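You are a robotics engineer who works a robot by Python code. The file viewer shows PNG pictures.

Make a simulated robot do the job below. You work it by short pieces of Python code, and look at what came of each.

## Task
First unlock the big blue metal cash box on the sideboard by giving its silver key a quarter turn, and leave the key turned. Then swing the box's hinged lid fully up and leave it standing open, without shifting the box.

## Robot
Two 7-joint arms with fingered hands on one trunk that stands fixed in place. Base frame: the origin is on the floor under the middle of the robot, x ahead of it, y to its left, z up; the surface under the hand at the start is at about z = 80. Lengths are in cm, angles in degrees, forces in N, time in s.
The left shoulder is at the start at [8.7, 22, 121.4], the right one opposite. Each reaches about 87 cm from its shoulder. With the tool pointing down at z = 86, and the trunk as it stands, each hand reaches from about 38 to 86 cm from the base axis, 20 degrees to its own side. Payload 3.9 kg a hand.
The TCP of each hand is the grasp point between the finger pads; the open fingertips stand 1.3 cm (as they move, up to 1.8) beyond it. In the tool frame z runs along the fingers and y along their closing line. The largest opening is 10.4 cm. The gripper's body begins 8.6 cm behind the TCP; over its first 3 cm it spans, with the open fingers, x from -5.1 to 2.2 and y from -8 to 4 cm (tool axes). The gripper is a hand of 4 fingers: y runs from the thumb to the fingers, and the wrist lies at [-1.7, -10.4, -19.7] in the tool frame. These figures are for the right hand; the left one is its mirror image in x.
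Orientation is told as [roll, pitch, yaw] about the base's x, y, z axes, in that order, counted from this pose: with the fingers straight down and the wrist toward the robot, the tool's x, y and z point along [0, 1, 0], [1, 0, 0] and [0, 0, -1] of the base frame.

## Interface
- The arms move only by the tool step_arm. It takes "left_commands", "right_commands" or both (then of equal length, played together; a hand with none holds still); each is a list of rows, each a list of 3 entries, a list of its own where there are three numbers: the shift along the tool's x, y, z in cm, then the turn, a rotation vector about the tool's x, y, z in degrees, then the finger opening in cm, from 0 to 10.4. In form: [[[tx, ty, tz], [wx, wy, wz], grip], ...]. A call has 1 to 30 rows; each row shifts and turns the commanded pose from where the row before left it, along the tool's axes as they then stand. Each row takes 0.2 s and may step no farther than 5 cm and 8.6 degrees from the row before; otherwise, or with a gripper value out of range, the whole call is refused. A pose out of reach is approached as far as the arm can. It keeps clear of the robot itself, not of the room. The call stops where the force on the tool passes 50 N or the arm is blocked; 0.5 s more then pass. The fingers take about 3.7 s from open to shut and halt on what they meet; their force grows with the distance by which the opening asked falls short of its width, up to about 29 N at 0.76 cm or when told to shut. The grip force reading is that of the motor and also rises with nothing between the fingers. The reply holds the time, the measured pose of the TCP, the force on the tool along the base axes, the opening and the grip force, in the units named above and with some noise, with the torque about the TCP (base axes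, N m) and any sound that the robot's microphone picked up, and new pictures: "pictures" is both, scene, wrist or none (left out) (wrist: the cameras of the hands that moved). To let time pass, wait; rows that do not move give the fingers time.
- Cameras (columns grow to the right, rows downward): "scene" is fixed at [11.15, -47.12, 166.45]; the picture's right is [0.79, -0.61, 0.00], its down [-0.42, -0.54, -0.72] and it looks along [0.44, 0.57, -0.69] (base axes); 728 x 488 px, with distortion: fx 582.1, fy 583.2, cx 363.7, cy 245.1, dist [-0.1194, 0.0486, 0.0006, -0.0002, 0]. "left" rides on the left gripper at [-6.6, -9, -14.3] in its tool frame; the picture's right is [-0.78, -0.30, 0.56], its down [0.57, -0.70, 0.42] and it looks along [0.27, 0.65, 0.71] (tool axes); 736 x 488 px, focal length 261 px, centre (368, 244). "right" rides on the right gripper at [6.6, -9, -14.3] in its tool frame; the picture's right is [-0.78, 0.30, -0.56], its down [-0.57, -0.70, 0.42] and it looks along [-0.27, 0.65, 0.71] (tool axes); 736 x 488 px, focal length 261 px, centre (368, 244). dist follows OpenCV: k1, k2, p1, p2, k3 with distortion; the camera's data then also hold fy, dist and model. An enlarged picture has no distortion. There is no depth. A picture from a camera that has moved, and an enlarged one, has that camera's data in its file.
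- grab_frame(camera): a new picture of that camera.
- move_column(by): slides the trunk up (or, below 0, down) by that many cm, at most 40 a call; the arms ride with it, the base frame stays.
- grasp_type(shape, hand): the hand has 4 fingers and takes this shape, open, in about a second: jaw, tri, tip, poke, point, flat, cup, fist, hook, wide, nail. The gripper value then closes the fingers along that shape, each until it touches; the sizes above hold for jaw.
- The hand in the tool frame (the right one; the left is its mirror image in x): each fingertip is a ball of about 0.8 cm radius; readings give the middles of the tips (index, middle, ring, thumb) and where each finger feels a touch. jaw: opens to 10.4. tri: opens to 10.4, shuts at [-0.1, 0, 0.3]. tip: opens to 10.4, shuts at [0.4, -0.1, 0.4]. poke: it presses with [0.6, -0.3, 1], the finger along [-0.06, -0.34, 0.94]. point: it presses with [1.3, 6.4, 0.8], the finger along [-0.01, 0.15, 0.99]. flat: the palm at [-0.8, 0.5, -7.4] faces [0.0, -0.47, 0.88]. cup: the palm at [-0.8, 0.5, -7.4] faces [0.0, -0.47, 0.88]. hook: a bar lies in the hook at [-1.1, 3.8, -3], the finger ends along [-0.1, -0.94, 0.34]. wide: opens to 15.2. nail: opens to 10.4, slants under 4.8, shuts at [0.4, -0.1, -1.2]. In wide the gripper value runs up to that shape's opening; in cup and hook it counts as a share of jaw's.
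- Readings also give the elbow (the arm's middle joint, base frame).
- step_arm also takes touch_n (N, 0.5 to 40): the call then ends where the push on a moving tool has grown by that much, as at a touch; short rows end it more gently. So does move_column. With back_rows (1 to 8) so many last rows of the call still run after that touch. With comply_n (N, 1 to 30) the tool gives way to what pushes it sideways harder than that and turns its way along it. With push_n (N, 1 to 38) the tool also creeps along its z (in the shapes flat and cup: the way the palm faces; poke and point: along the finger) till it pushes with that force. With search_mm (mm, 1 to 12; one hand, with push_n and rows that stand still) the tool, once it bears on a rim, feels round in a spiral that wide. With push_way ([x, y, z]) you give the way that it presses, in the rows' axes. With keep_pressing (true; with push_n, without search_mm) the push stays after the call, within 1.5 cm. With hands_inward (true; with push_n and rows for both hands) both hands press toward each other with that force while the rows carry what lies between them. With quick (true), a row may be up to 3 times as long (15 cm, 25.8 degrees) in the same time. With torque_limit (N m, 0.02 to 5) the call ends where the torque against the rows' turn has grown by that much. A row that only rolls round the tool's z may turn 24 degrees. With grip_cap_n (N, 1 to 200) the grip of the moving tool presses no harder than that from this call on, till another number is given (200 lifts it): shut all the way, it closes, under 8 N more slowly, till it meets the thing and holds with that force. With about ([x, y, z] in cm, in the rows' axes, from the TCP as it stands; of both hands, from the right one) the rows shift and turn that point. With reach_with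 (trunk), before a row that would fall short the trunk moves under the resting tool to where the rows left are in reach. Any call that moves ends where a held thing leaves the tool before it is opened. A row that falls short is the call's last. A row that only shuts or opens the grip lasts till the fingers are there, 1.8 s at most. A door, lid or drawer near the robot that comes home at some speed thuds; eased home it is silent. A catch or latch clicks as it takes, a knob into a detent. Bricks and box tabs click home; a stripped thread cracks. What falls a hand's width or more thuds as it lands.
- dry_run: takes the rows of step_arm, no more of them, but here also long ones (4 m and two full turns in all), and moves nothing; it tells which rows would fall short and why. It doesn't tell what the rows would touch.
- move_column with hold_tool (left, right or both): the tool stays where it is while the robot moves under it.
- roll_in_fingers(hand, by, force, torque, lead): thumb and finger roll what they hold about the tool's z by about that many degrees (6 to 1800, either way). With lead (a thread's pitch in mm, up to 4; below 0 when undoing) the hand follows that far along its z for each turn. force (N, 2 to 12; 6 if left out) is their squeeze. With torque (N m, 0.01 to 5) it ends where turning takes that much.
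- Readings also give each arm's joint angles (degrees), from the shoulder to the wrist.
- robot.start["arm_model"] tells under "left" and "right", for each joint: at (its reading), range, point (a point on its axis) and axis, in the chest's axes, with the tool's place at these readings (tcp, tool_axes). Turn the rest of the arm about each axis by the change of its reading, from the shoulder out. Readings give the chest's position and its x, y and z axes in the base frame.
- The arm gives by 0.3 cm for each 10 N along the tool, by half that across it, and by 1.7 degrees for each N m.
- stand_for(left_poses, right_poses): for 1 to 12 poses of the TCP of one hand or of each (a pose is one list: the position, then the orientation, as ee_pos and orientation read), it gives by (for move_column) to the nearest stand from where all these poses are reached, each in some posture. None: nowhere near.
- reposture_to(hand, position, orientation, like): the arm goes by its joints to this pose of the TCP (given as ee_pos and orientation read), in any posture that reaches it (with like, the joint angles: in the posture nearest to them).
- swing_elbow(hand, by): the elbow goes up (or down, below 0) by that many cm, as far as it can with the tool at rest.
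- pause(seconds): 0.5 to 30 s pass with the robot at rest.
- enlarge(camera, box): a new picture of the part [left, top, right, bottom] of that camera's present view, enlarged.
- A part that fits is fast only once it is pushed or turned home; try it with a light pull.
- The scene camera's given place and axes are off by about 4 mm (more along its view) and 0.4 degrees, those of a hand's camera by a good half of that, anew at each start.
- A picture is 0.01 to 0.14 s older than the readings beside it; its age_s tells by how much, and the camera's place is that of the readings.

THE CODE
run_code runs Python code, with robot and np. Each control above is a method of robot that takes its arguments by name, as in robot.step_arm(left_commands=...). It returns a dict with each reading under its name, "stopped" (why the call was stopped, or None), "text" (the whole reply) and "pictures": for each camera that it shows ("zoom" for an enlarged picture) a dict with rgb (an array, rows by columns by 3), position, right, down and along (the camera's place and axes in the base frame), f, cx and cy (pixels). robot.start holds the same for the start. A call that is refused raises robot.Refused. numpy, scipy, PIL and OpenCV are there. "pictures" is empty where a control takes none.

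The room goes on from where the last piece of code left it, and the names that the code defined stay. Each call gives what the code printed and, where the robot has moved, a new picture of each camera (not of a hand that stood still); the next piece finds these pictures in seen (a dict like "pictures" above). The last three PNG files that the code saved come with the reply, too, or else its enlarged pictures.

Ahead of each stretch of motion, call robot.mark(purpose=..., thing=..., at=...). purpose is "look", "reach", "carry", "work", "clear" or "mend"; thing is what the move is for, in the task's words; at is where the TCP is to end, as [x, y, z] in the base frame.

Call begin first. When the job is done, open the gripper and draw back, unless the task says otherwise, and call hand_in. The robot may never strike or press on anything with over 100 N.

Request:
begin()

```text
The code runs in /workdir/runs/start0.
clock: 0.0
left_ee_pos: [54.08, 17.86, 122.38]
left_orientation: [0.0, 0.0, 0.1]
left_wrist_force: [0.4, -0.4, 0.4]
left_ft_torque: [0.02, 0.0, 0.01]
left_gripper_width: 10.39
left_gripper_force: 0.0
left_shape: jaw
left_fingertips: [[-1.28, 5.87, 0.33], [1.1, 6.02, 0.48], [3.53, 5.99, 0.06], [-0.04, -6.02, 0.19]]
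left_joint angles: [58.4, 51.1, -17.2, 121.9, 58.6, -115.2, 53.8]
left_elbow: [31.12, 40.0, 116.1]
right_ee_pos: [55.96, -23.45, 115.6]
right_orientation: [-0.1, 0.0, 0.0]
right_wrist_force: [-0.6, -0.1, -0.1]
right_ft_torque: [0.02, -0.02, -0.02]
right_gripper_width: 10.36
right_gripper_force: 0.0
right_shape: jaw
right_fingertips: [[1.18, 5.91, 0.31], [-1.15, 6.07, 0.39], [-3.52, 5.98, -0.01], [-0.03, -5.98, 0.11]]
right_joint angles: [47.3, 70.6, -21.4, 124.5, 64.9, -93.3, 52.4]
right_elbow: [23.62, -46.84, 117.81]
trunk travel left (down, up): [-65.8, 28.2]
chest position: [-0.03, -0.06, 120.46]
chest axes: [[1.0, 0.0004, -0.0002], [-0.0004, 1.0, 0.0], [0.0002, 0.0, 1.0]]
at 0 s; pictures: scene, right, left
```

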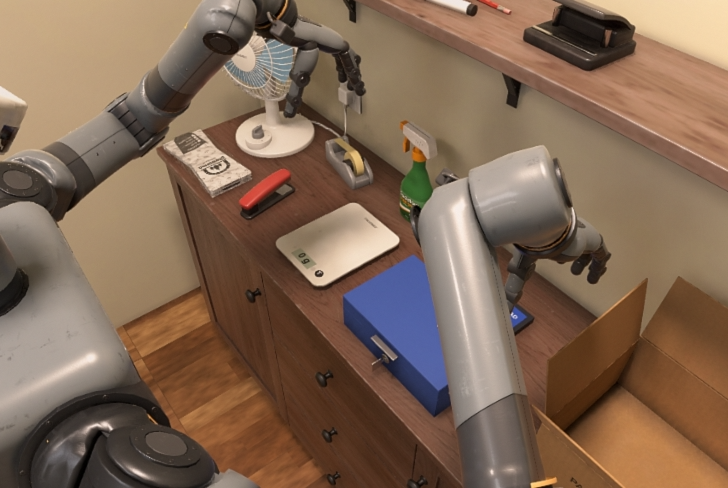

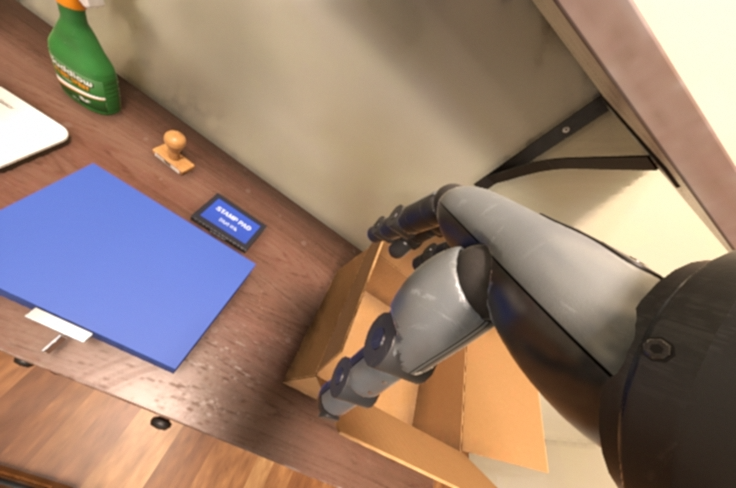

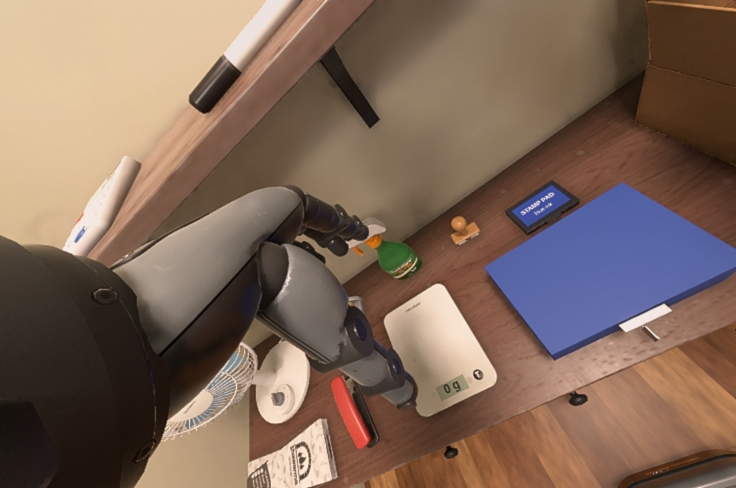

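```python
from PIL import Image
import pickle
S=robot.start
print(S.keys())
for k,v in S['pictures'].items():
    print(k,{a:b for a,b in v.items() if a!='rgb'})
print(S['arm_model'])
z1=robot.enlarge(camera='scene',box=[350,315,425,385])
z2=robot.enlarge(camera='right',box=[0,280,130,380])
z3=robot.enlarge(camera='left',box=[600,280,700,360])
for i,z in enumerate([z1,z2,z3]):
    p=z['pictures']['zoom']
    print({a:b for a,b in p.items() if a!='rgb'},p['rgb'].shape)
    Image.fromarray(p['rgb']).save(f'z{i}.png')
```

```text
dict_keys(['stopped', 'text', 'clock', 'left_ee_pos', 'left_orientation', 'left_wrist_force', 'left_ft_torque', 'left_gripper_width', 'left_gripper_force', 'left_shape', 'left_fingertips', 'left_joint angles', 'left_elbow', 'right_ee_pos', 'right_orientation', 'right_wrist_force', 'right_ft_torque', 'right_gripper_width', 'right_gripper_force', 'right_shape', 'right_fingertips', 'right_joint angles', 'right_elbow', 'trunk travel left (down, up)', 'chest position', 'chest axes', 'pictures', 'arm_model'])
scene {'position': array([ 11.15, -47.12, 166.45]), 'right': array([ 0.7892, -0.6141,  0.    ]), 'down': array([-0.4238, -0.5446, -0.7237]), 'along': array([ 0.4445,  0.5711, -0.6901]), 'f': 582.1, 'cx': 363.7, 'cy': 245.1, 'fy': 583.2, 'dist': array([-0.1194,  0.0486,  0.0006, -0.0002,  0.    ]), 'model': 'radial', 'age_s': 0.085}
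right {'position': array([ 47.02, -16.75, 129.91]), 'right': array([ 0.2973, -0.7763,  0.5559]), 'down': array([-0.7019, -0.5724, -0.4239]), 'along': array([ 0.6472, -0.2642, -0.7151]), 'f': 261.0, 'cx': 368.0, 'cy': 244.0, 'age_s': 0.095}
left {'position': array([ 45.14,  11.02, 136.65]), 'right': array([-0.2967, -0.7766, -0.5558]), 'down': array([-0.702 ,  0.5719, -0.4244]), 'along': array([ 0.6475,  0.2643, -0.7148]), 'f': 261.0, 'cx': 368.0, 'cy': 244.0, 'age_s': 0.083}
{'left': {'at': [58.41, 51.14, -17.15, 121.89, 58.59, -115.17, 53.84], 'range': [[-66.0, 170.0], [-23.0, 147.0], [-147.0, 147.0], [2.0, 144.0], [-164.0, 164.0], [-115.0, 115.0], [-172.0, 172.0]], 'point': [[6.98, 15.36, 0.01], [8.73, 22.02, 0.94], [14.86, 27.76, -1.23], [31.07, 39.82, -4.43], [35.73, 32.82, 3.13], [43.65, 19.52, 21.44], [46.96, 19.52, 17.05]], 'axis': [[0.0001, -0.9553, -0.2955], [0.5237, -0.2517, 0.8139], [-0.7067, -0.6619, 0.25], [0.3002, -0.6004, -0.7412], [-0.1707, 0.7307, -0.661], [-0.6445, -0.5902, -0.486], [-0.602, -0.0002, 0.7985]], 'slides': [False, False, False, False, False, False, False], 'tcp': [54.1, 17.84, 1.79], 'tool_axes': [[-0.0003, 1.0, 0.0001], [1.0, 0.0003, 0.0002], [0.0002, 0.0001, -1.0]]}, 'right': {'at': [47.25, 70.62, -21.45, 124.47, 64.91, -93.31, 52.4], 'range': [[-66.0, 170.0], [-23.0, 147.0], [-147.0, 147.0], [2.0, 144.0], [-164.0, 164.0], [-115.0, 115.0], [-172.0, 172.0]], 'point': [[6.98, -15.35, 0.01], [8.49, -22.11, 0.64], [12.28, -29.8, -0.65], [23.66, -46.7, -2.48], [31.08, -39.66, 2.33], [45.43, -25.06, 14.83], [48.74, -25.06, 10.43]], 'axis': [[-0.0001, -0.9553, 0.2955], [-0.6786, -0.217, -0.7017], [0.4376, -0.8868, -0.1489], [-0.3009, -0.3005, 0.9051], [0.4508, 0.7915, 0.4127], [0.6334, -0.6094, 0.4768], [0.6018, 0.0007, -0.7986]], 'slides': [False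, False, False, False, False, False, False], 'tcp': [55.87, -23.37, -4.83], 'tool_axes': [[-0.0011, 1.0, 0.0], [1.0, 0.0011, 0.0], [0.0, 0.0, -1.0]]}}
{'position': array([ 11.15, -47.12, 166.45]), 'right': array([ 0.7892, -0.6141,  0.    ]), 'down': array([-0.4238, -0.5446, -0.7237]), 'along': array([ 0.4445,  0.5711, -0.6901]), 'f': 3985.1, 'cx': 199.5, 'cy': -478.4, 'age_s': 0.085} (485, 728, 3)
{'position': array([ 47.02, -16.75, 129.91]), 'right': array([ 0.2973, -0.7763,  0.5559]), 'down': array([-0.7019, -0.5724, -0.4239]), 'along': array([ 0.6472, -0.2642, -0.7151]), 'f': 1273.7, 'cx': 1795.8, 'cy': -175.7, 'age_s': 0.095} (488, 736, 3)
{'position': array([ 45.14,  11.02, 136.65]), 'right': array([-0.2967, -0.7766, -0.5558]), 'down': array([-0.702 ,  0.5719, -0.4244]), 'along': array([ 0.6475,  0.2643, -0.7148]), 'f': 1592.1, 'cx': -1352.2, 'cy': -219.6, 'age_s': 0.083} (488, 736, 3)
at 0 s; pictures: z0.png, z1.png, z2.png
```

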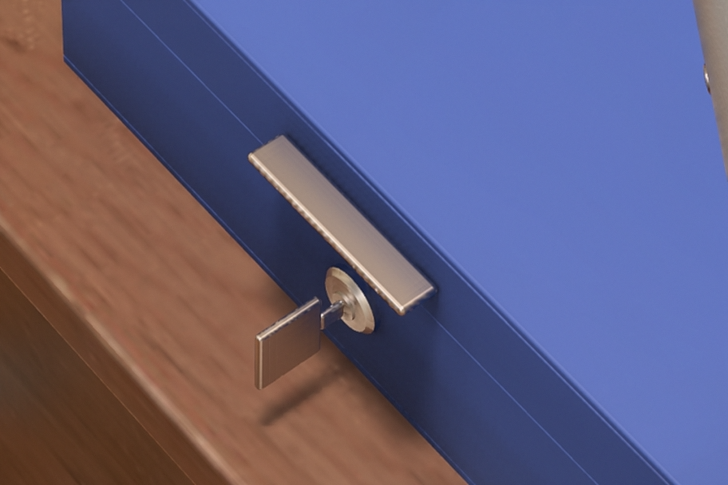

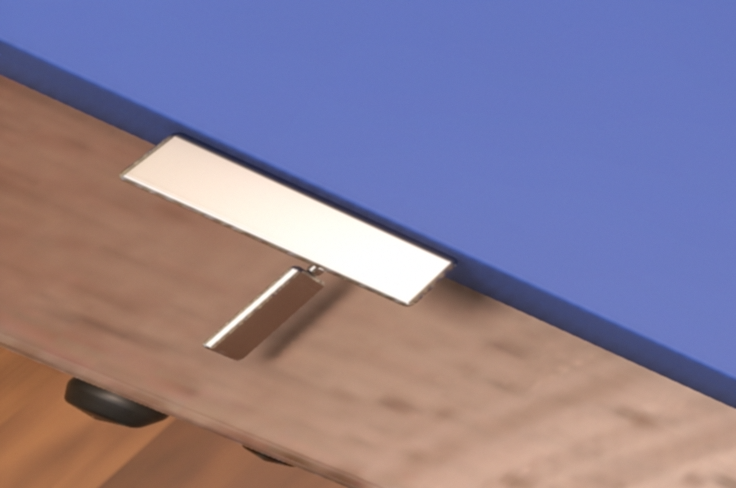

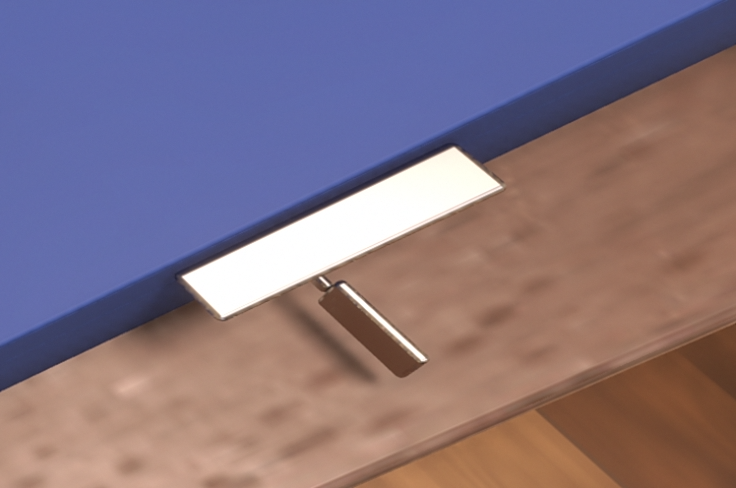

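```python
import cv2
np.set_printoptions(precision=2,suppress=True)
def ray(p,u,v):
    if 'dist' in p:
        K=np.array([[p['f'],0,p['cx']],[0,p['fy'],p['cy']],[0,0,1]])
        x,y=cv2.undistortPoints(np.array([[[u,v]]],float),K,np.array(p['dist']))[0,0]
    else:
        x,y=(u-p['cx'])/p['f'],(v-p['cy'])/p['f']
    d=np.array(p['right'])*x+np.array(p['down'])*y+np.array(p['along'])
    return np.array(p['position'],float),d/np.linalg.norm(d)
def tri(*obs):
    A=np.zeros((3,3));b=np.zeros(3);rs=[ray(*o) for o in obs]
    for o,d in rs:
        M=np.eye(3)-np.outer(d,d);A+=M;b+=M@o
    X=np.linalg.solve(A,b)
    return X,np.array([np.linalg.norm(np.cross(X-o,d)) for o,d in rs])
def onz(p,u,v,z):
    o,d=ray(p,u,v);return o+d*(z-o[2])/d[2]
def proj(p,X):
    d=np.array(X)-p['position'];x,y,z=d@p['right'],d@p['down'],d@p['along']
    x/=z;y/=z
    if 'dist' in p:
        k1,k2,p1,p2,k3=p['dist'];r=x*x+y*y;c=1+k1*r+k2*r*r
        x,y=x*c+2*p1*x*y+p2*(r+2*x*x),y*c+p1*(r+2*y*y)+2*p2*x*y
        return np.array([p['f']*x+p['cx'],p['fy']*y+p['cy']])
    return np.array([p['f']*x+p['cx'],p['f']*y+p['cy']])
a,b,c=[z['pictures']['zoom'] for z in (z1,z2,z3)]
P=S['pictures']
print('lip front left',tri((a,249,155),(b,120,176),(c,222,320)))
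print('lip front right',tri((a,402,312),(b,410,304),(c,506,186)))
print('lip back left',tri((a,283,134),(b,173,135),(c,177,276)))
print('lip back right',tri((a,436,288),(b,456,261),(c,456,145)))
print('key top outer',tri((a,258,336),(b,207,345),(c,425,361)))
print('key top inner',tri((a,317,297),(b,297,268),(c,341,282)))
print('key bot outer',tri((a,259,390),(b,238,359),(c,403,377)))
print('box FL top',tri((P['scene'],344,294),(P['left'],553,357)))
print('box BL top',tri((P['scene'],413,254),(P['left'],485,266),(P['right'],93,164)))
print('box BR top',tri((P['left'],623,182),(P['right'],255,264)))
print('box FR top',tri((P['scene'],436,391),(P['right'],175,368)))
z4=robot.enlarge(camera='scene',box=[310,235,520,435])
z5=robot.enlarge(camera='right',box=[0,140,320,440])
z6=robot.enlarge(camera='left',box=[460,160,736,420])
for i,z in enumerate([z4,z5,z6]):
    p=z['pictures']['zoom']
    Image.fromarray(p['rgb']).save(f'z{i}.png')
```

```text
lip front left (array([49.1 , -0.09, 86.94]), array([0.24, 0.41, 0.23]))
lip front right (array([49.12, -5.95, 86.88]), array([0.23, 0.41, 0.24]))
lip back left (array([50.16, -0.08, 86.94]), array([0.25, 0.44, 0.24]))
lip back right (array([50.17, -5.95, 86.91]), array([0.26, 0.41, 0.23]))
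key top outer (array([47.09, -3.01, 84.35]), array([0.23, 0.43, 0.25]))
key top inner (array([48.99, -3.02, 84.34]), array([0.22, 0.43, 0.25]))
key bot outer (array([47.08, -3.04, 82.1 ]), array([0.25, 0.44, 0.26]))
box FL top (array([50.35,  9.44, 88.87]), array([0.32, 0.32]))
box BL top (array([66.78,  9.23, 88.75]), array([0.29, 0.18, 0.46]))
box BR top (array([ 67.07, -15.56,  87.76]), array([0.21, 0.21]))
box FR top (array([ 49.87, -15.54,  89.1 ]), array([0.05, 0.05]))
at 0 s; pictures: z0.png, z1.png, z2.png
```

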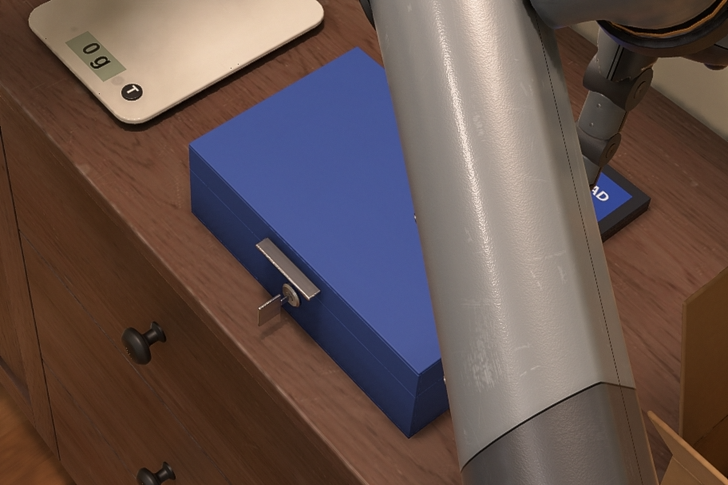

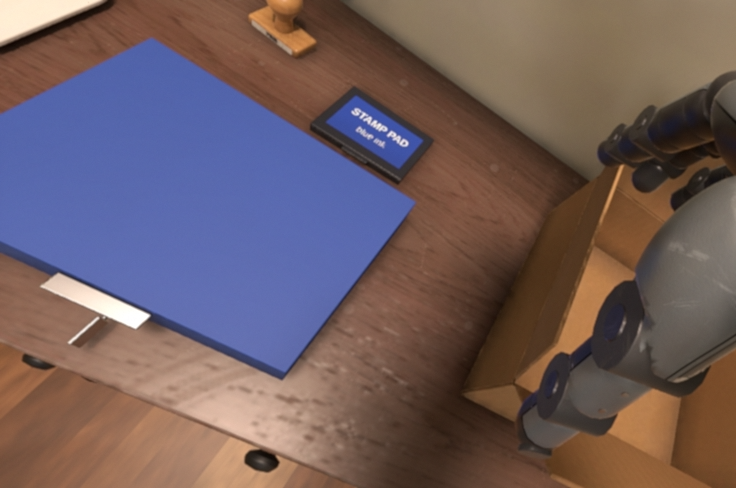

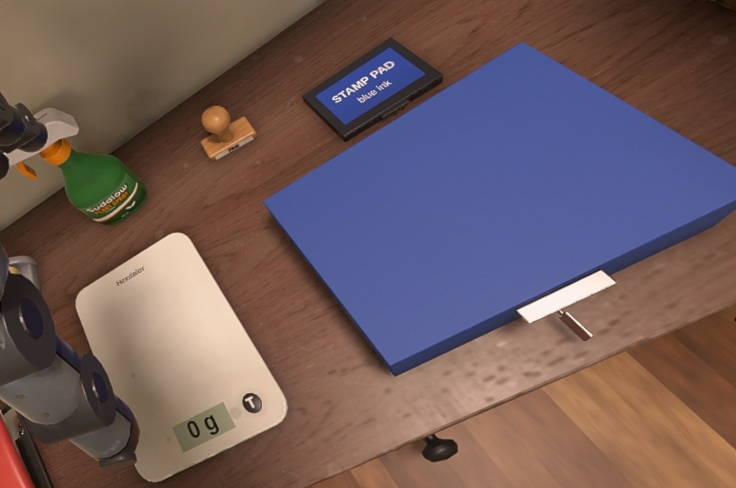

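```python
d,e,f=[z['pictures']['zoom'] for z in (z4,z5,z6)]
print('FL top',tri((d,190,145),(f,391,365)))
print('FL bot',tri((d,192,212),(f,395,376)))
print('BL top',tri((d,358,47),(f,265,202),(e,152,38)))
print('BR top',tri((f,524,42),(e,416,203)))
print('FR top',tri((d,419,374),(e,287,371)))
print('FR bot',tri((d,409,438),(e,282,379)))
print('knob',tri((d,137,345),(f,439,450),(e,38,358)))
for u,v in [(0,88),(130,232),(360,482)]: print('edge scene',onz(d,u,v,80))
for u,v in [(0,340),(200,420),(370,486)]: print('edge right',onz(e,u,v,80))
for u,v in [(320,487),(500,405),(735,302)]: print('edge left',onz(f,u,v,80))
for u,v in [(340,0),(585,178)]: print('back right',onz(e,u,v,80))
for u,v in [(0,228),(325,0)]: print('back left',onz(f,u,v,80))
print('stamp pad',tri((e,354,87),(f,303,96)),tri((e,434,141),(f,392,38)),tri((e,310,124),(f,343,134)))
print('carton corner',onz(e,464,395,80), tri((P['scene'],647,278),(P['right'],383,241)), tri((P['scene'],549,358),(P['right'],316,376)))
# shelf front edge: planes through lines
def plane(p,uv1,uv2):
    o,d1=ray(p,*uv1);_,d2=ray(p,*uv2);n=np.cross(d1,d2);n/=np.linalg.norm(n);return n,n@o
n1=plane(P['scene'],(385,0),(727,172)); n2=plane(P['left'],(335,0),(105,245))
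A=np.array([n1[0],n2[0],[0,1,0]]);print('shelf top front edge',np.linalg.solve(A,[n1[1],n2[1],10]))
za=robot.enlarge(camera='scene',box=[260,0,400,130])
zb=robot.enlarge(camera='scene',box=[480,200,630,320])
zc=robot.enlarge(camera='scene',box=[368,348,398,372])
for i,z in enumerate([za,zb,zc]):
    Image.fromarray(z['pictures']['zoom']['rgb']).save(f'z{i}.png')
```

```text
FL top (array([50.48,  9.43, 88.37]), array([0.06, 0.06]))
FL bot (array([50.49,  9.48, 80.38]), array([0.04, 0.04]))
BL top (array([66.91,  9.36, 88.41]), array([0.35, 0.12, 0.31]))
BR top (array([ 67.19, -15.72,  87.39]), array([0.2, 0.2]))
FR top (array([ 49.99, -15.78,  89.36]), array([0.08, 0.08]))
FR bot (array([ 49.97, -15.72,  81.46]), array([0.16, 0.16]))
knob (array([44.76,  8.05, 64.72]), array([2.6 , 2.03, 4.44]))
edge scene [45.72 30.76 80.  ]
edge scene [45.71 11.09 80.  ]
edge scene [ 45.93 -15.68  80.  ]
edge right [45.4   1.19 80.  ]
edge right [ 45.46 -12.51  80.  ]
edge right [ 45.65 -27.    80.  ]
edge left [45.54 20.23 80.  ]
edge left [45.84  4.44 80.  ]
edge left [ 45.94 -12.05  80.  ]
back right [89.09  7.88 80.  ]
back right [ 88.95 -33.65  80.  ]
back left [90.05 43.73 80.  ]
back left [ 89.68 -11.95  80.  ]
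stamp pad (array([78.8 , -1.6 , 80.83]), array([0.24, 0.24])) (array([ 78.92, -12.66,  80.54]), array([0.21, 0.21])) (array([71.67, -1.6 , 81.11]), array([0.4, 0.4]))
carton corner [ 55.05 -31.16  80.  ] (array([ 74.06, -28.38, 106.39]), array([2.66, 2.66])) (array([ 53.87, -27.13, 106.21]), array([1.85, 1.85]))
shelf top front edge [ 70.55  10.   131.99]
at 0 s; pictures: z0.png, z1.png, z2.png
```

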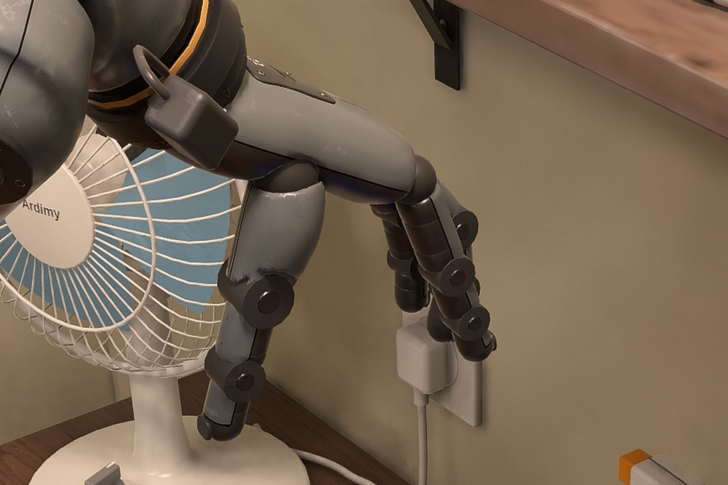

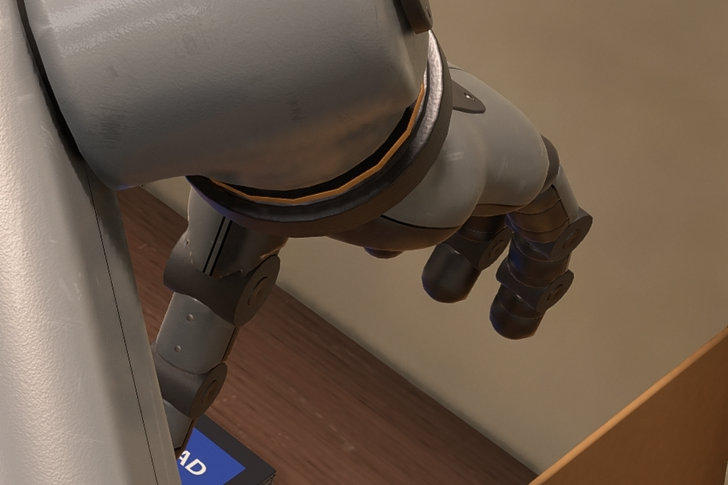

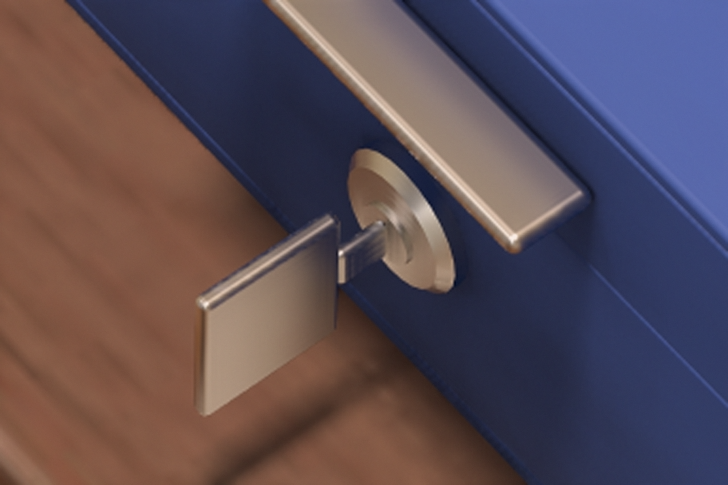

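```python
from scipy.optimize import least_squares
from scipy.spatial.transform import Rotation as Rot
def adj(p,x):
    q=dict(p);R=Rot.from_rotvec(np.radians(x[3:])).as_matrix()
    q['position']=p['position']+x[:3]
    for k in('right','down','along'):q[k]=R@p[k]
    return q
names=['x0','y0','zt','yaw','W','D','H','lw','ld','lz','k0','k1','kz','kh','seam']
g0=np.array([50.2,-3,88.4,0,25,16.6,8,6,1.2,1.5,1.2,3.2,5.2,2.3,2.0])
def pts(g):
    x0,y0,zt,yaw,W,D,H,lw,ld,lz,k0,k1,kz,kh,seam=g
    R=Rot.from_euler('z',yaw,degrees=True).as_matrix();o=np.array([x0,y0,zt])
    L=dict(FLt=(0,W/2,0),FLb=(0,W/2,-H),BLt=(D,W/2,0),BRt=(D,-W/2,0),FRt=(0,-W/2,0),FRb=(0,-W/2,-H),
      lFL=(-ld,lw/2,-lz),lFR=(-ld,-lw/2,-lz),lBL=(0,lw/2,-lz),lBR=(0,-lw/2,-lz),
      kto=(-k1,0,-kz+kh/2),kti=(-k0,0,-kz+kh/2),kbo=(-k1,0,-kz-kh/2),sFR=(0,-W/2,-seam))
    return {k:o+R@np.array(v) for k,v in L.items()}
obs=[('lFL',0,a,249,155),('lFL',1,b,120,176),('lFL',2,c,222,320),('lFR',0,a,402,311),('lFR',1,b,410,304),('lFR',2,c,506,186),
('lBL',0,a,283,134),('lBL',1,b,173,135),('lBL',2,c,177,276),('lBR',0,a,436,288),('lBR',1,b,456,261),('lBR',2,c,456,145),
('kto',0,a,257,336),('kto',1,b,206,346),('kto',2,c,426,362),('kti',0,a,317,297),('kti',1,b,297,268),('kti',2,c,341,282),
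('kbo',0,a,258,390),('kbo',1,b,236,359),('kbo',2,c,405,377),
('FLt',0,d,190,145),('FLt',2,f,391,365),('FLb',0,d,192,212),('FLb',2,f,395,376),('BLt',0,d,358,47),('BLt',2,f,265,202),('BLt',1,e,152,38),
('BRt',2,f,524,42),('BRt',1,e,416,203),('FRt',0,d,419,374),('FRt',1,e,287,371),('FRb',0,d,409,438),('FRb',1,e,282,379),('sFR',0,d,415,396)]
sig=np.array([.3,.3,.4,.3,.3,.3, .2,.2,.2,.2,.2,.2, .2,.2,.2,.2,.2,.2])
def res(v):
    g=v[:15];cam=v[15:].reshape(3,6);Q=pts(g);r=[]
    for n,ci,p,u,w in obs: r+=list((proj(adj(p,cam[ci]),Q[n])-[u,w])/1.5)
    return np.r_[r,v[15:]/sig]
sol=least_squares(res,np.r_[g0,np.zeros(18)])
cov=np.linalg.inv(sol.jac.T@sol.jac)
for n,v,s in zip(names,sol.x,np.sqrt(np.diag(cov))):print(n,round(v,2),round(s,2))
print(sol.x[15:].reshape(3,6),np.abs(sol.fun).max())
G=pts(sol.x[:15]);print(G)
CAMS=sol.x[15:].reshape(3,6)

R0=np.array([[0,1,0],[1,0,0],[0,0,-1]],float).T
def o2R(o): return Rot.from_euler('xyz',o,degrees=True).as_matrix()@R0
def R2o(R): return Rot.from_matrix(R@R0.T).as_euler('xyz',degrees=True)
def fk(h,q,chest=(0,0,120.46)):
    m=S['arm_model'][h];R=np.eye(3);t=np.zeros(3);J=[]
    for i in range(7):
        p=np.array(m['point'][i]);ax=np.array(m['axis'][i]);J.append(R@p+t+chest)
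        Ri=Rot.from_rotvec(ax*np.radians(q[i]-m['at'][i])).as_matrix()
        t=t+R@(p-Ri@p);R=R@Ri
    return R@np.array(m['tcp'])+t+chest,R@np.array(m['tool_axes']).T,np.array(J)
def ik(h,p,R,q0,chest=(0,0,120.46),w=0.003):
    rg=np.array(S['arm_model'][h]['range'])
    def r(q):
        a_,b_,_=fk(h,q,chest)
        return np.r_[a_-p,np.degrees(Rot.from_matrix(b_@R.T).as_rotvec())*.5,(q-q0)*w]
    s=least_squares(r,np.clip(q0,rg[:,0]+.1,rg[:,1]-.1),bounds=(rg[:,0],rg[:,1]))
    return s.x,np.linalg.norm(s.fun[:6])
print(fk('right',S['right_joint angles']))
```

```text
x0 50.14 0.18
y0 -3.08 0.17
zt 88.15 0.37
yaw -0.0 0.15
W 24.91 0.16
D 16.82 0.13
H 7.9 0.17
lw 5.89 0.04
ld 1.07 0.02
lz 1.45 0.09
k0 1.18 0.02
k1 3.12 0.03
kz 5.15 0.1
kh 2.22 0.06
seam 2.55 0.22
[[-0.05 -0.11 -0.22  0.03  0.16 -0.02]
 [ 0.17  0.12 -0.14 -0.01 -0.17 -0.15]
 [-0.15 -0.07  0.2  -0.07  0.11  0.06]] 1.7436170914812692
{'FLt': array([50.14,  9.38, 88.15]), 'FLb': array([50.14,  9.38, 80.25]), 'BLt': array([66.96,  9.38, 88.15]), 'BRt': array([ 66.96, -15.53,  88.15]), 'FRt': array([ 50.14, -15.53,  88.15]), 'FRb': array([ 50.14, -15.53,  80.25]), 'lFL': array([49.07, -0.13, 86.7 ]), 'lFR': array([49.07, -6.02, 86.7 ]), 'lBL': array([50.14, -0.13, 86.7 ]), 'lBR': array([50.14, -6.02, 86.7 ]), 'kto': array([47.02, -3.08, 84.11]), 'kti': array([48.95, -3.08, 84.11]), 'kbo': array([47.02, -3.08, 81.9 ]), 'sFR': array([ 50.14, -15.53,  85.6 ])}
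(array([ 55.87, -23.33, 115.71]), array([[-0.,  1.,  0.],
       [ 1.,  0.,  0.],
       [ 0.,  0., -1.]]), array([[  6.98, -15.35, 120.47],
       [  8.49, -22.11, 121.1 ],
       [ 12.29, -29.8 , 119.81],
       [ 23.68, -46.69, 117.99],
       [ 31.08, -39.65, 122.82],
       [ 45.4 , -25.04, 135.35],
       [ 48.72, -25.04, 130.95]]))
at 0 s; pictures: none, as the robot has not moved
```

```python
def onx(p,u,v,x):
    o,d_=ray(p,u,v);return o+d_*(x-o[0])/d_[0]
aa=adj(a,CAMS[0])
print('seam',onx(aa,130,10,50.14),onx(aa,595,483,50.14),onx(aa,258,140,50.14))
print('top',onx(aa,190,0,50.14),onx(aa,678,484,50.14),'bottom',onx(aa,65,62,50.14),onx(aa,468,484,50.14))
cc=adj(zc['pictures']['zoom'],CAMS[0])
print('lip edge',onx(cc,512,240,49.07),onx(cc,513,253,49.07),'lock',onx(cc,402,221,50.1))
pa=adj(za['pictures']['zoom'],CAMS[0]);pl=adj(P['left'],CAMS[2])
RL=o2R(S['left_orientation']);pL=np.array(S['left_ee_pos'])
for n,u1,u2 in [('th j2',(269,302),(358,329)),('th j3',(243,382),(395,371)),('th tip',(224,422),(402,395)),('ix mcp',(420,178),(292,200)),('ix pip',(458,278),(337,213)),('ix dip',(476,323),(356,222)),('ix tip',(476,345),(360,232))]:
    X,er=tri((pa,*u1),(pl,*u2));print(n,RL.T@(X-pL),er)
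def toolR(roll,tilt):
    # key-turn family: roll 0 = thumb right, 90 = thumb below; tilt = pointing down by so much at roll 90
    Rend=o2R([0,-90+tilt,0])
    return Rot.from_euler('x',roll-90,degrees=True).as_matrix()@Rend
print(toolR(0,0),toolR(90,0))
rng=np.random.default_rng(0)
for dz in (0,-10,-20):
  for roll in (-90,0,90,105):
    R=toolR(roll,10);best=[]
    rg=np.array(S['arm_model']['right']['range'])
    for k in range(6):
        q0=np.array(S['right_joint angles']) if k==0 else rng.uniform(rg[:,0],rg[:,1])
        q,er=ik('right',np.array([47.6,-3.1,83]),R,q0,chest=(0,0,120.46+dz))
        if er<.1: best.append((q.round(0),fk('right',q,(0,0,120.46+dz))[2][3].round(0)))
    print(dz,roll,len(best),best[:2])
```

```text
seam [50.14  6.18 85.44] [ 50.14 -11.84  85.42] [50.14  0.83 85.45]
top [50.14  3.61 88.31] [ 50.14 -14.33  88.44] bottom [50.14  9.24 80.27] [50.14 -7.64 80.22]
lip edge [49.07 -5.97 86.72] [49.07 -6.   86.51] lock [50.1  -2.96 82.83]
th j2 [-1.4  -4.19 -4.91] [0.01 0.01]
th j3 [-0.92 -5.48 -1.69] [0.06 0.06]
th tip [ 0.05 -6.09  0.32] [0.17 0.17]
ix mcp [-1.19  3.25 -7.57] [0.11 0.11]
ix pip [-1.62  4.86 -3.29] [0.18 0.18]
ix dip [-1.75  5.63 -0.96] [0.07 0.07]
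ix tip [-1.16  6.03  0.51] [0.01 0.01]
[[ 0.  0.  1.]
 [ 0.  1. -0.]
 [-1.  0. -0.]] [[ 0.  0.  1.]
 [ 1.  0.  0.]
 [ 0.  1. -0.]]
0 -90 2 [(array([  77.,   22., -133.,  110.,    1.,  -92.,  -31.]), array([ 37., -24., 114.])), (array([  98.,    3., -147.,  113.,   21.,  -86.,   -7.]), array([ 37., -13., 121.]))]
0 0 3 [(array([  49.,   42., -113.,   98.,  -66.,  -74.,   47.]), array([ 28., -37., 106.])), (array([-34., -10., -27.,  97., -51.,  21., -61.]), array([ -6., -15.,  95.]))]
0 90 4 [(array([  43.,   24., -115.,   74.,  -62., -112.,  137.]), array([ 27., -29., 100.])), (array([ 25.,  27., -89.,  73., -87., -96., 133.]), array([ 20., -32.,  96.]))]
0 105 4 [(array([  41.,   21., -112.,   71.,  -59., -115.,  151.]), array([ 26., -28.,  99.])), (array([-19.,  -3., -41.,  86.,  33.,  61., -34.]), array([ -0., -19.,  92.]))]
-10 -90 2 [(array([  87.,   31., -127.,  127.,    6.,  -96.,  -37.]), array([ 38., -27., 111.])), (array([ -29.,   -8.,  -47.,  113.,  -63.,  -45., -135.]), array([ -5., -15.,  85.]))]
-10 0 4 [(array([ 44.,  53., -98., 117., -64., -66.,  32.]), array([ 25., -42.,  98.])), (array([ -18.,   22.,  -36.,  114., -104.,   -9.,   21.]), array([ -0., -31.,  84.]))]
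-10 90 4 [(array([  45.,   36., -105.,   96.,  -70., -107.,  122.]), array([ 28., -34.,  93.])), (array([  -0.,   27.,  -54.,   96., -114.,  -66.,  124.]), array([  9., -33.,  84.]))]
-10 105 3 [(array([  44.,   33., -103.,   94.,  -67., -112.,  135.]), array([ 28., -33.,  92.])), (array([  3.,  27., -64., 115.,  78.,  76., -67.]), array([ 10., -33.,  84.]))]
-20 -90 5 [(array([  91.,   43., -114.,  139.,   12.,  -99.,  -48.]), array([ 36., -31., 105.])), (array([  77.,   44.,  -81.,  134., -162.,  101.,  103.]), array([ 36., -33., 100.]))]
-20 0 6 [(array([ 42.,  60., -86., 133., -53., -62.,  17.]), array([ 24., -44.,  90.])), (array([-20.,  13., -45., 133., -38., -23., -58.]), array([ -1., -27.,  73.]))]
-20 90 5 [(array([  45.,   44.,  -94.,  114.,  -72., -101.,  109.]), array([ 28., -38.,  86.])), (array([ 10.,  35., -61., 113., -95., -70., 106.]), array([ 14., -37.,  76.]))]
-20 105 4 [(array([  45.,   40.,  -94.,  112.,  -69., -107.,  122.]), array([ 28., -36.,  85.])), (array([ 133.,  -23., -139.,  109., -118.,  115.,   18.]), array([ 25.,   2., 110.]))]
at 0 s; pictures: none, as the robot has not moved
```

```python
from scipy.spatial.transform import Slerp
print('flap',tri((P['scene'],533,405),(P['right'],337,430)))
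def rows_from(p,R,poses):
    rows=[]
    for p2,R2,g in poses:
        t=R.T@(np.array(p2)-p);w=np.degrees(Rot.from_matrix(R.T@R2).as_rotvec())
        rows.append([t.round(4).tolist(),w.round(4).tolist(),round(float(g),3)]);p=np.array(p2,float);R=R2
    return rows
def slerp(Ra,Rb,s): return Ra@Rot.from_rotvec(s*Rot.from_matrix(Ra.T@Rb).as_rotvec()).as_matrix()
def ease(t): return t*t*(3-2*t)
def cur(r,h='right'): return np.array(r[h+'_ee_pos'],float),o2R(r[h+'_orientation'])
def show(r,h='right'):
    print('stopped',r['stopped'],'t',r['clock'])
    for k,v in r.items():
        if k.startswith(h) or k in('chest position',) or 'sound' in k: print(' ',k,v)
TILT=12
p0,Rr0=cur(S)
pre=np.array([44.0,-3.3,83.0]);Rk=toolR(0,TILT)
N=26;reach=[]
c1=np.array([44.5,-9,99.])
for i in range(1,N+1):
    s=ease(i/N)
    reach.append(((1-s)**2*p0+2*s*(1-s)*c1+s*s*pre,slerp(Rr0,Rk,s),10.4+(3.0-10.4)*min(1,i/20)))
rows=rows_from(p0,Rr0,reach)
print(max(np.linalg.norm(r[0]) for r in rows),max(np.linalg.norm(r[1]) for r in rows))
print(robot.dry_run(right_commands=rows)['text'])
H=np.array([67.0,-3.08,85.4])
def lidpt(th,rad,up):
    t=np.radians(th);return H+rad*np.array([-np.cos(t),0,np.sin(t)])+up*np.array([np.sin(t),0,np.cos(t)])
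full=reach[3::3]+[reach[-1]]+[([47.6,-3.15,83],toolR(r_,TILT),0) for r_ in (0,30,60,90,100)]+[([45,-3.1,83.5],toolR(90,15),3),([45,-3.1,87.5],toolR(90,20),3)]+[(lidpt(th,17.2,2),o2R([0,-70+th*0.55,0]),3) for th in (0,20,40,60,80,100,115)]
print(robot.dry_run(right_commands=rows_from(p0,Rr0,full))['text'])
```

```text
flap (array([ 49.84, -30.54, 104.45]), array([0.23, 0.23]))
2.3665317449804046 6.521631450795115
every row is in reach
right fingertips at the last pose, as now bent (base frame): [[45.5, 2.5, 81.9], [45.6, 2.6, 84.2], [45.2, 2.6, 86.6], [42.8, -9.1, 83.1]]
every row is in reach
right fingertips at the last pose, as now bent (base frame): [[81.9, -1.7, 100.6], [82.0, -4.0, 100.5], [81.8, -6.4, 100.9], [70.0, -2.9, 99.4]]
at 0 s; pictures: scene
```

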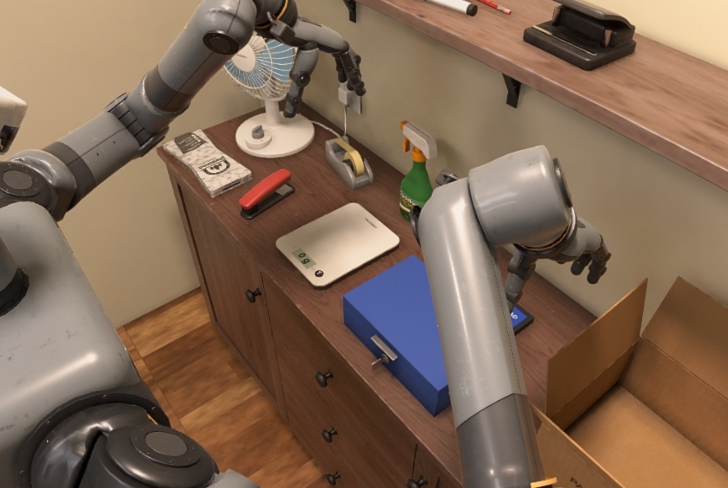

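```python
pre=np.array([44.3,-3.0,82.9])
reach=[]
for i in range(1,N+1):
    s=ease(i/N)
    reach.append(((1-s)**2*p0+2*s*(1-s)*c1+s*s*pre,slerp(Rr0,Rk,s),10.4+(2.4-10.4)*min(1,i/20)))
robot.mark(purpose='reach',thing='silver key of the cash box',at=pre.tolist())
r=robot.step_arm(right_commands=rows_from(p0,Rr0,reach),pictures='both')
show(r)
cmd=(pre.copy(),Rk.copy())
def zoomat(cam,X,half,name,pic=None):
    if pic is None: pic=robot.grab_frame(camera=cam)['pictures'][cam]
    u,v=proj(pic,X);h_,w_=pic['rgb'].shape[:2]
    u=np.clip(u,half*1.5,w_-half*1.5);v=np.clip(v,half,h_-half)
    z=robot.enlarge(camera=cam,box=[int(u-half*1.5),int(v-half),int(u+half*1.5),int(v+half)])['pictures']['zoom']
    Image.fromarray(z['rgb']).save(name);return z
K=np.array([47.5,-3.08,83.3])
s1=zoomat('scene',K,35,'z0.png');r1=zoomat('right',K,70,'z1.png');l1=zoomat('left',K,35,'z2.png')
```

```text
stopped None t 5.7
  right_ee_pos [44.31, -2.9, 82.95]
  right_orientation [-89.7, 0.0, 78.0]
  right_wrist_force [0.4, 0.3, -0.6]
  right_ft_torque [0.02, -0.01, -0.03]
  right_gripper_width 2.33
  right_gripper_force 0.0
  right_shape jaw
  right_fingertips [[0.87, 1.96, 0.4], [-1.1, 1.99, 0.45], [-3.05, 2.02, 0.03], [-0.06, -2.16, 0.3]]
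  right_joint angles [25.3, 43.9, -90.9, 100.2, -80.3, -63.1, 37.0]
  right_elbow [19.19, -39.48, 100.18]
  right joints allow a turn about the tool's z of [130.0, -120.0]
  chest position [-0.03, -0.05, 120.42]
at 6 s; pictures: scene, right, z0.png, z1.png, z2.png
```

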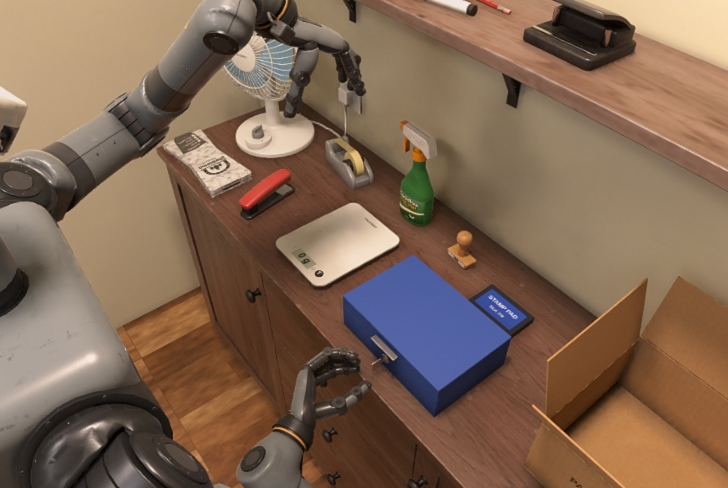

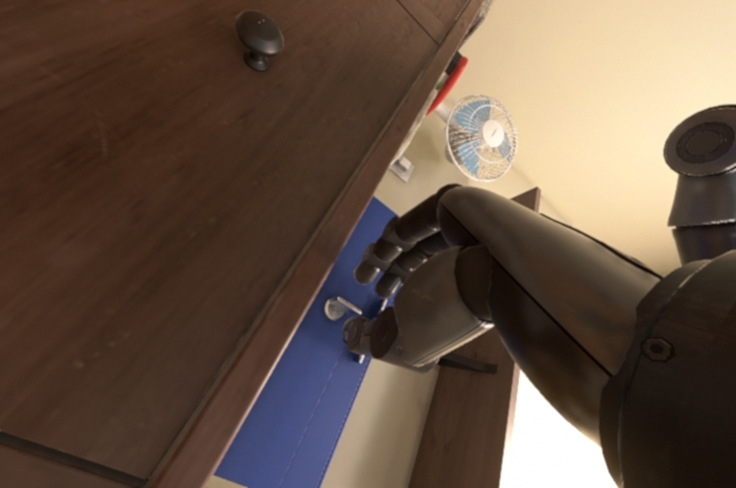

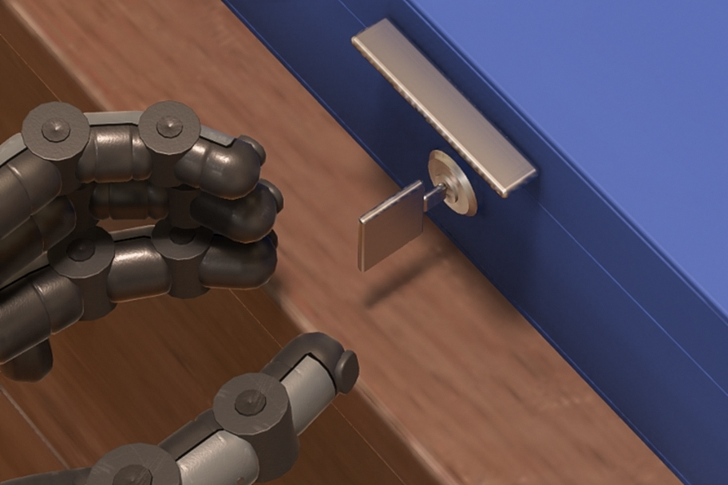

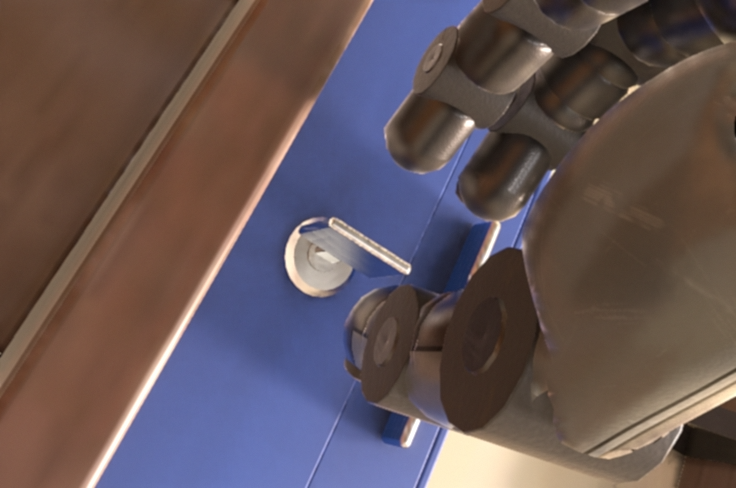

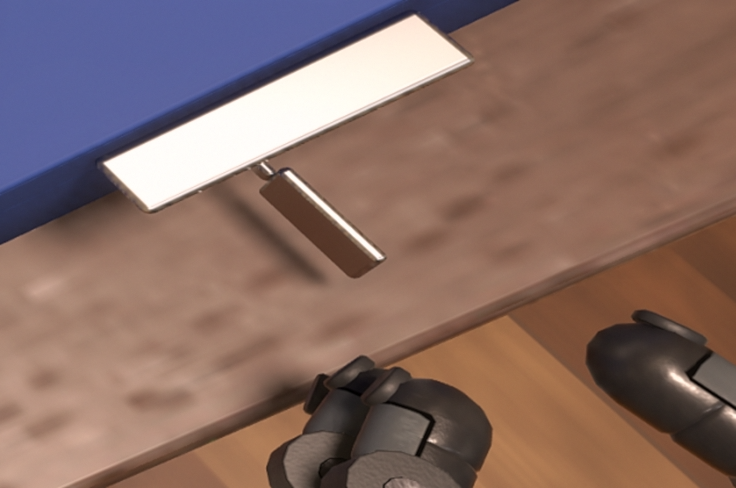

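```python
from PIL import ImageDraw
def tips(r,h='right'):
    p,R=cur(r,h);return [p+R@np.array(t) for t in r[h+'_fingertips']]
def adjR(p,x,Rt):
    M=Rt@Rr0.T
    return adj(p,np.r_[M@x[:3],M@x[3:]])
p1,R1=cur(r);T1=tips(r)
def ball(dr,pic,X,rad,col):
    v=X-pic['position'];v/=np.linalg.norm(v);e1=np.cross(v,[0.3,0.5,1]);e1/=np.linalg.norm(e1);e2=np.cross(v,e1)
    dr.line([tuple(proj(pic,X+rad*(np.cos(t)*e1+np.sin(t)*e2))) for t in np.linspace(0,2*np.pi,40)],fill=col)
def res2(v):
    g=v[:15];cam=v[15:].reshape(3,6);Q=pts(g);rr=list(res(v))
    pr=adjR(r1,cam[1],R1);ps=adj(s1,cam[0]);pl=adj(l1,cam[2])
    lock=(Q['kto']+Q['kbo'])/2+[g[11]-.15,0,0]
    for pic,X,uv,s in [(pr,Q['kbo'],(331,221),3),(pr,Q['kto'],(410,271),3),(pr,lock,(320,257),3),(pr,Q['lFR'],(410,447),4),
        (pr,T1[0],(419,137),4),(pr,T1[1],(492,185),4),(ps,T1[2],(229,168),4),(ps,T1[0],(247,256),4),(ps,T1[3],(316,364),4),(pl,T1[3],(632,365),6)]:
        rr+=list((proj(pic,X)-uv)/s)
    return np.array(rr)
sol2=least_squares(res2,sol.x)
cov=np.linalg.inv(sol2.jac.T@sol2.jac)
print([(n,round(v,2),round(s,2)) for n,v,s in zip(names,sol2.x,np.sqrt(np.diag(cov)))])
CAMS=sol2.x[15:].reshape(3,6);G=pts(sol2.x[:15]);print(CAMS,sol2.fun[-20:]);print(G,(G['kto']+G['kbo'])/2)
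for i,pic in enumerate([adj(s1,CAMS[0]),adjR(r1,CAMS[1],R1),adj(l1,CAMS[2])]):
    im=Image.fromarray(pic['rgb']);dr=ImageDraw.Draw(im)
    for X in T1: ball(dr,pic,X,.75,'lime')
    for X in G.values(): ball(dr,pic,X,.06,'red')
    im.save(f'z{i}.png')
```

```text
[('x0', np.float64(50.17), np.float64(0.04)), ('y0', np.float64(-3.08), np.float64(0.04)), ('zt', np.float64(88.16), np.float64(0.11)), ('yaw', np.float64(-0.01), np.float64(0.14)), ('W', np.float64(24.89), np.float64(0.08)), ('D', np.float64(16.81), np.float64(0.08)), ('H', np.float64(7.89), np.float64(0.16)), ('lw', np.float64(5.88), np.float64(0.02)), ('ld', np.float64(1.07), np.float64(0.02)), ('lz', np.float64(1.44), np.float64(0.09)), ('k0', np.float64(1.18), np.float64(0.02)), ('k1', np.float64(3.12), np.float64(0.02)), ('kz', np.float64(5.16), np.float64(0.1)), ('kh', np.float64(2.21), np.float64(0.05)), ('seam', np.float64(2.55), np.float64(0.21))]
[[-0.   -0.06 -0.3   0.03  0.15 -0.03]
 [ 0.18  0.19 -0.19 -0.08 -0.2  -0.16]
 [-0.12 -0.07  0.2  -0.07  0.11  0.07]] [-0.01  0.38  0.57  0.77  0.25  0.03 -0.73  0.38 -0.2  -1.14 -0.76 -0.81
  1.07 -0.74  0.55 -0.43  0.52 -0.28  2.01  0.12]
{'FLt': array([50.17,  9.36, 88.16]), 'FLb': array([50.17,  9.36, 80.27]), 'BLt': array([66.98,  9.36, 88.16]), 'BRt': array([ 66.98, -15.53,  88.16]), 'FRt': array([ 50.17, -15.52,  88.16]), 'FRb': array([ 50.17, -15.52,  80.27]), 'lFL': array([49.11, -0.14, 86.72]), 'lFR': array([49.1 , -6.02, 86.72]), 'lBL': array([50.17, -0.14, 86.72]), 'lBR': array([50.17, -6.02, 86.72]), 'kto': array([47.06, -3.08, 84.11]), 'kti': array([48.99, -3.08, 84.11]), 'kbo': array([47.06, -3.08, 81.9 ]), 'sFR': array([ 50.17, -15.52,  85.61])} [47.06 -3.08 83.01]
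at 6 s; pictures: z0.png, z1.png, z2.png
```

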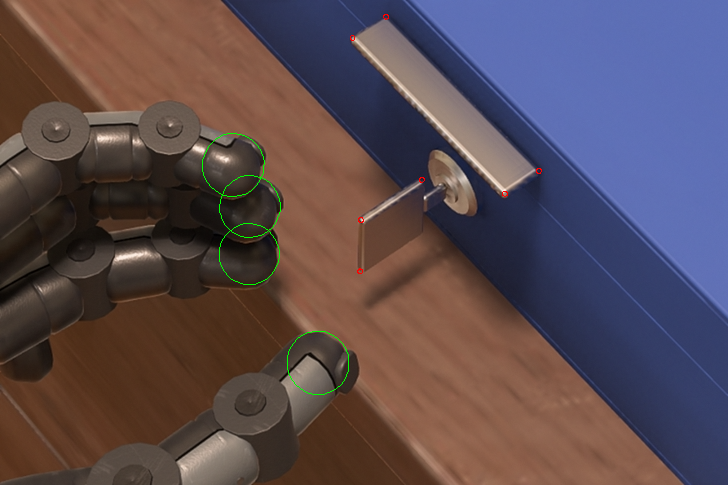

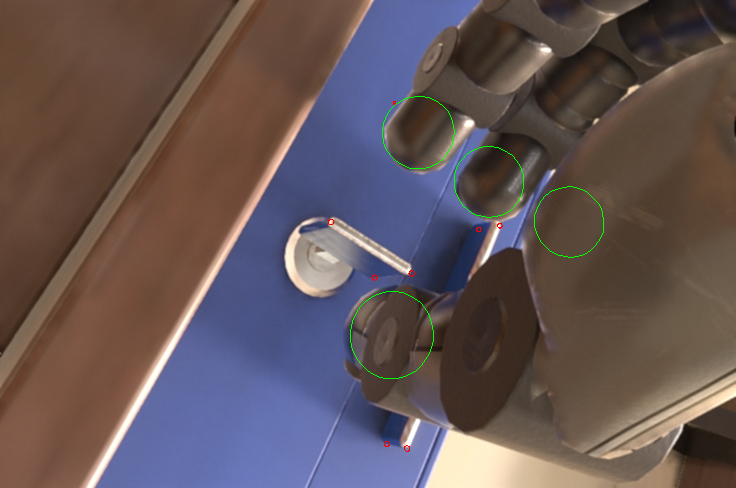

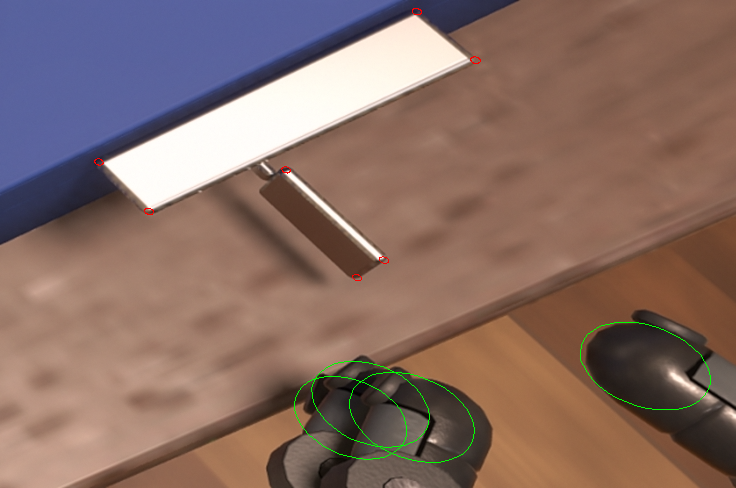

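```python
pc=np.array([44.28,-2.93,82.93]);pg=np.array([47.62,-2.92,82.86])
poses=[(pc+(pg-pc)*ease(i/6),Rk,2.4) for i in range(1,7)]+[(pg,Rk,0)]*4
robot.mark(purpose='reach',thing='silver key of the cash box',at=pg.tolist())
r=robot.step_arm(right_commands=rows_from(pc,Rk,poses),grip_cap_n=18,pictures='both')
show(r);print(tips(r))
s2=zoomat('scene',K,35,'z0.png');r2=zoomat('right',K,70,'z1.png');l2=zoomat('left',K,35,'z2.png')
```

```text
stopped None t 9.0
  right_ee_pos [47.48, -2.86, 82.94]
  right_orientation [-90.0, -0.1, 78.2]
  right_wrist_force [0.7, 1.3, 0.3]
  right_mean force [0.51, 2.04, 0.11]
  right_ft_torque [0.02, -0.03, 0.08]
  right_gripper_width 0.0
  right_gripper_force 17.6
  right_shape jaw
  right_fingertips [[0.71, 0.48, 0.53], [-1.05, 0.55, 0.42], [-2.96, -0.05, -0.06], [-0.05, -0.88, 0.29]]
  right_touch [[0.7, 0.0, 0.59], [-1.07, -0.04, 0.57], None, [-0.03, -0.38, 0.15]]
  right_joint angles [27.8, 43.0, -88.9, 96.7, -79.2, -59.9, 39.4]
  right_elbow [20.73, -38.92, 100.49]
  right joints allow a turn about the tool's z of [130.0, -200.0]
  chest position [-0.02, -0.05, 120.43]
[array([48.1 , -2.5 , 82.23]), array([48.  , -2.41, 83.99]), array([47.41, -2.9 , 85.9 ]), array([47.58, -3.78, 82.99])]
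at 9 s; pictures: scene, right, z0.png, z1.png, z2.png
```

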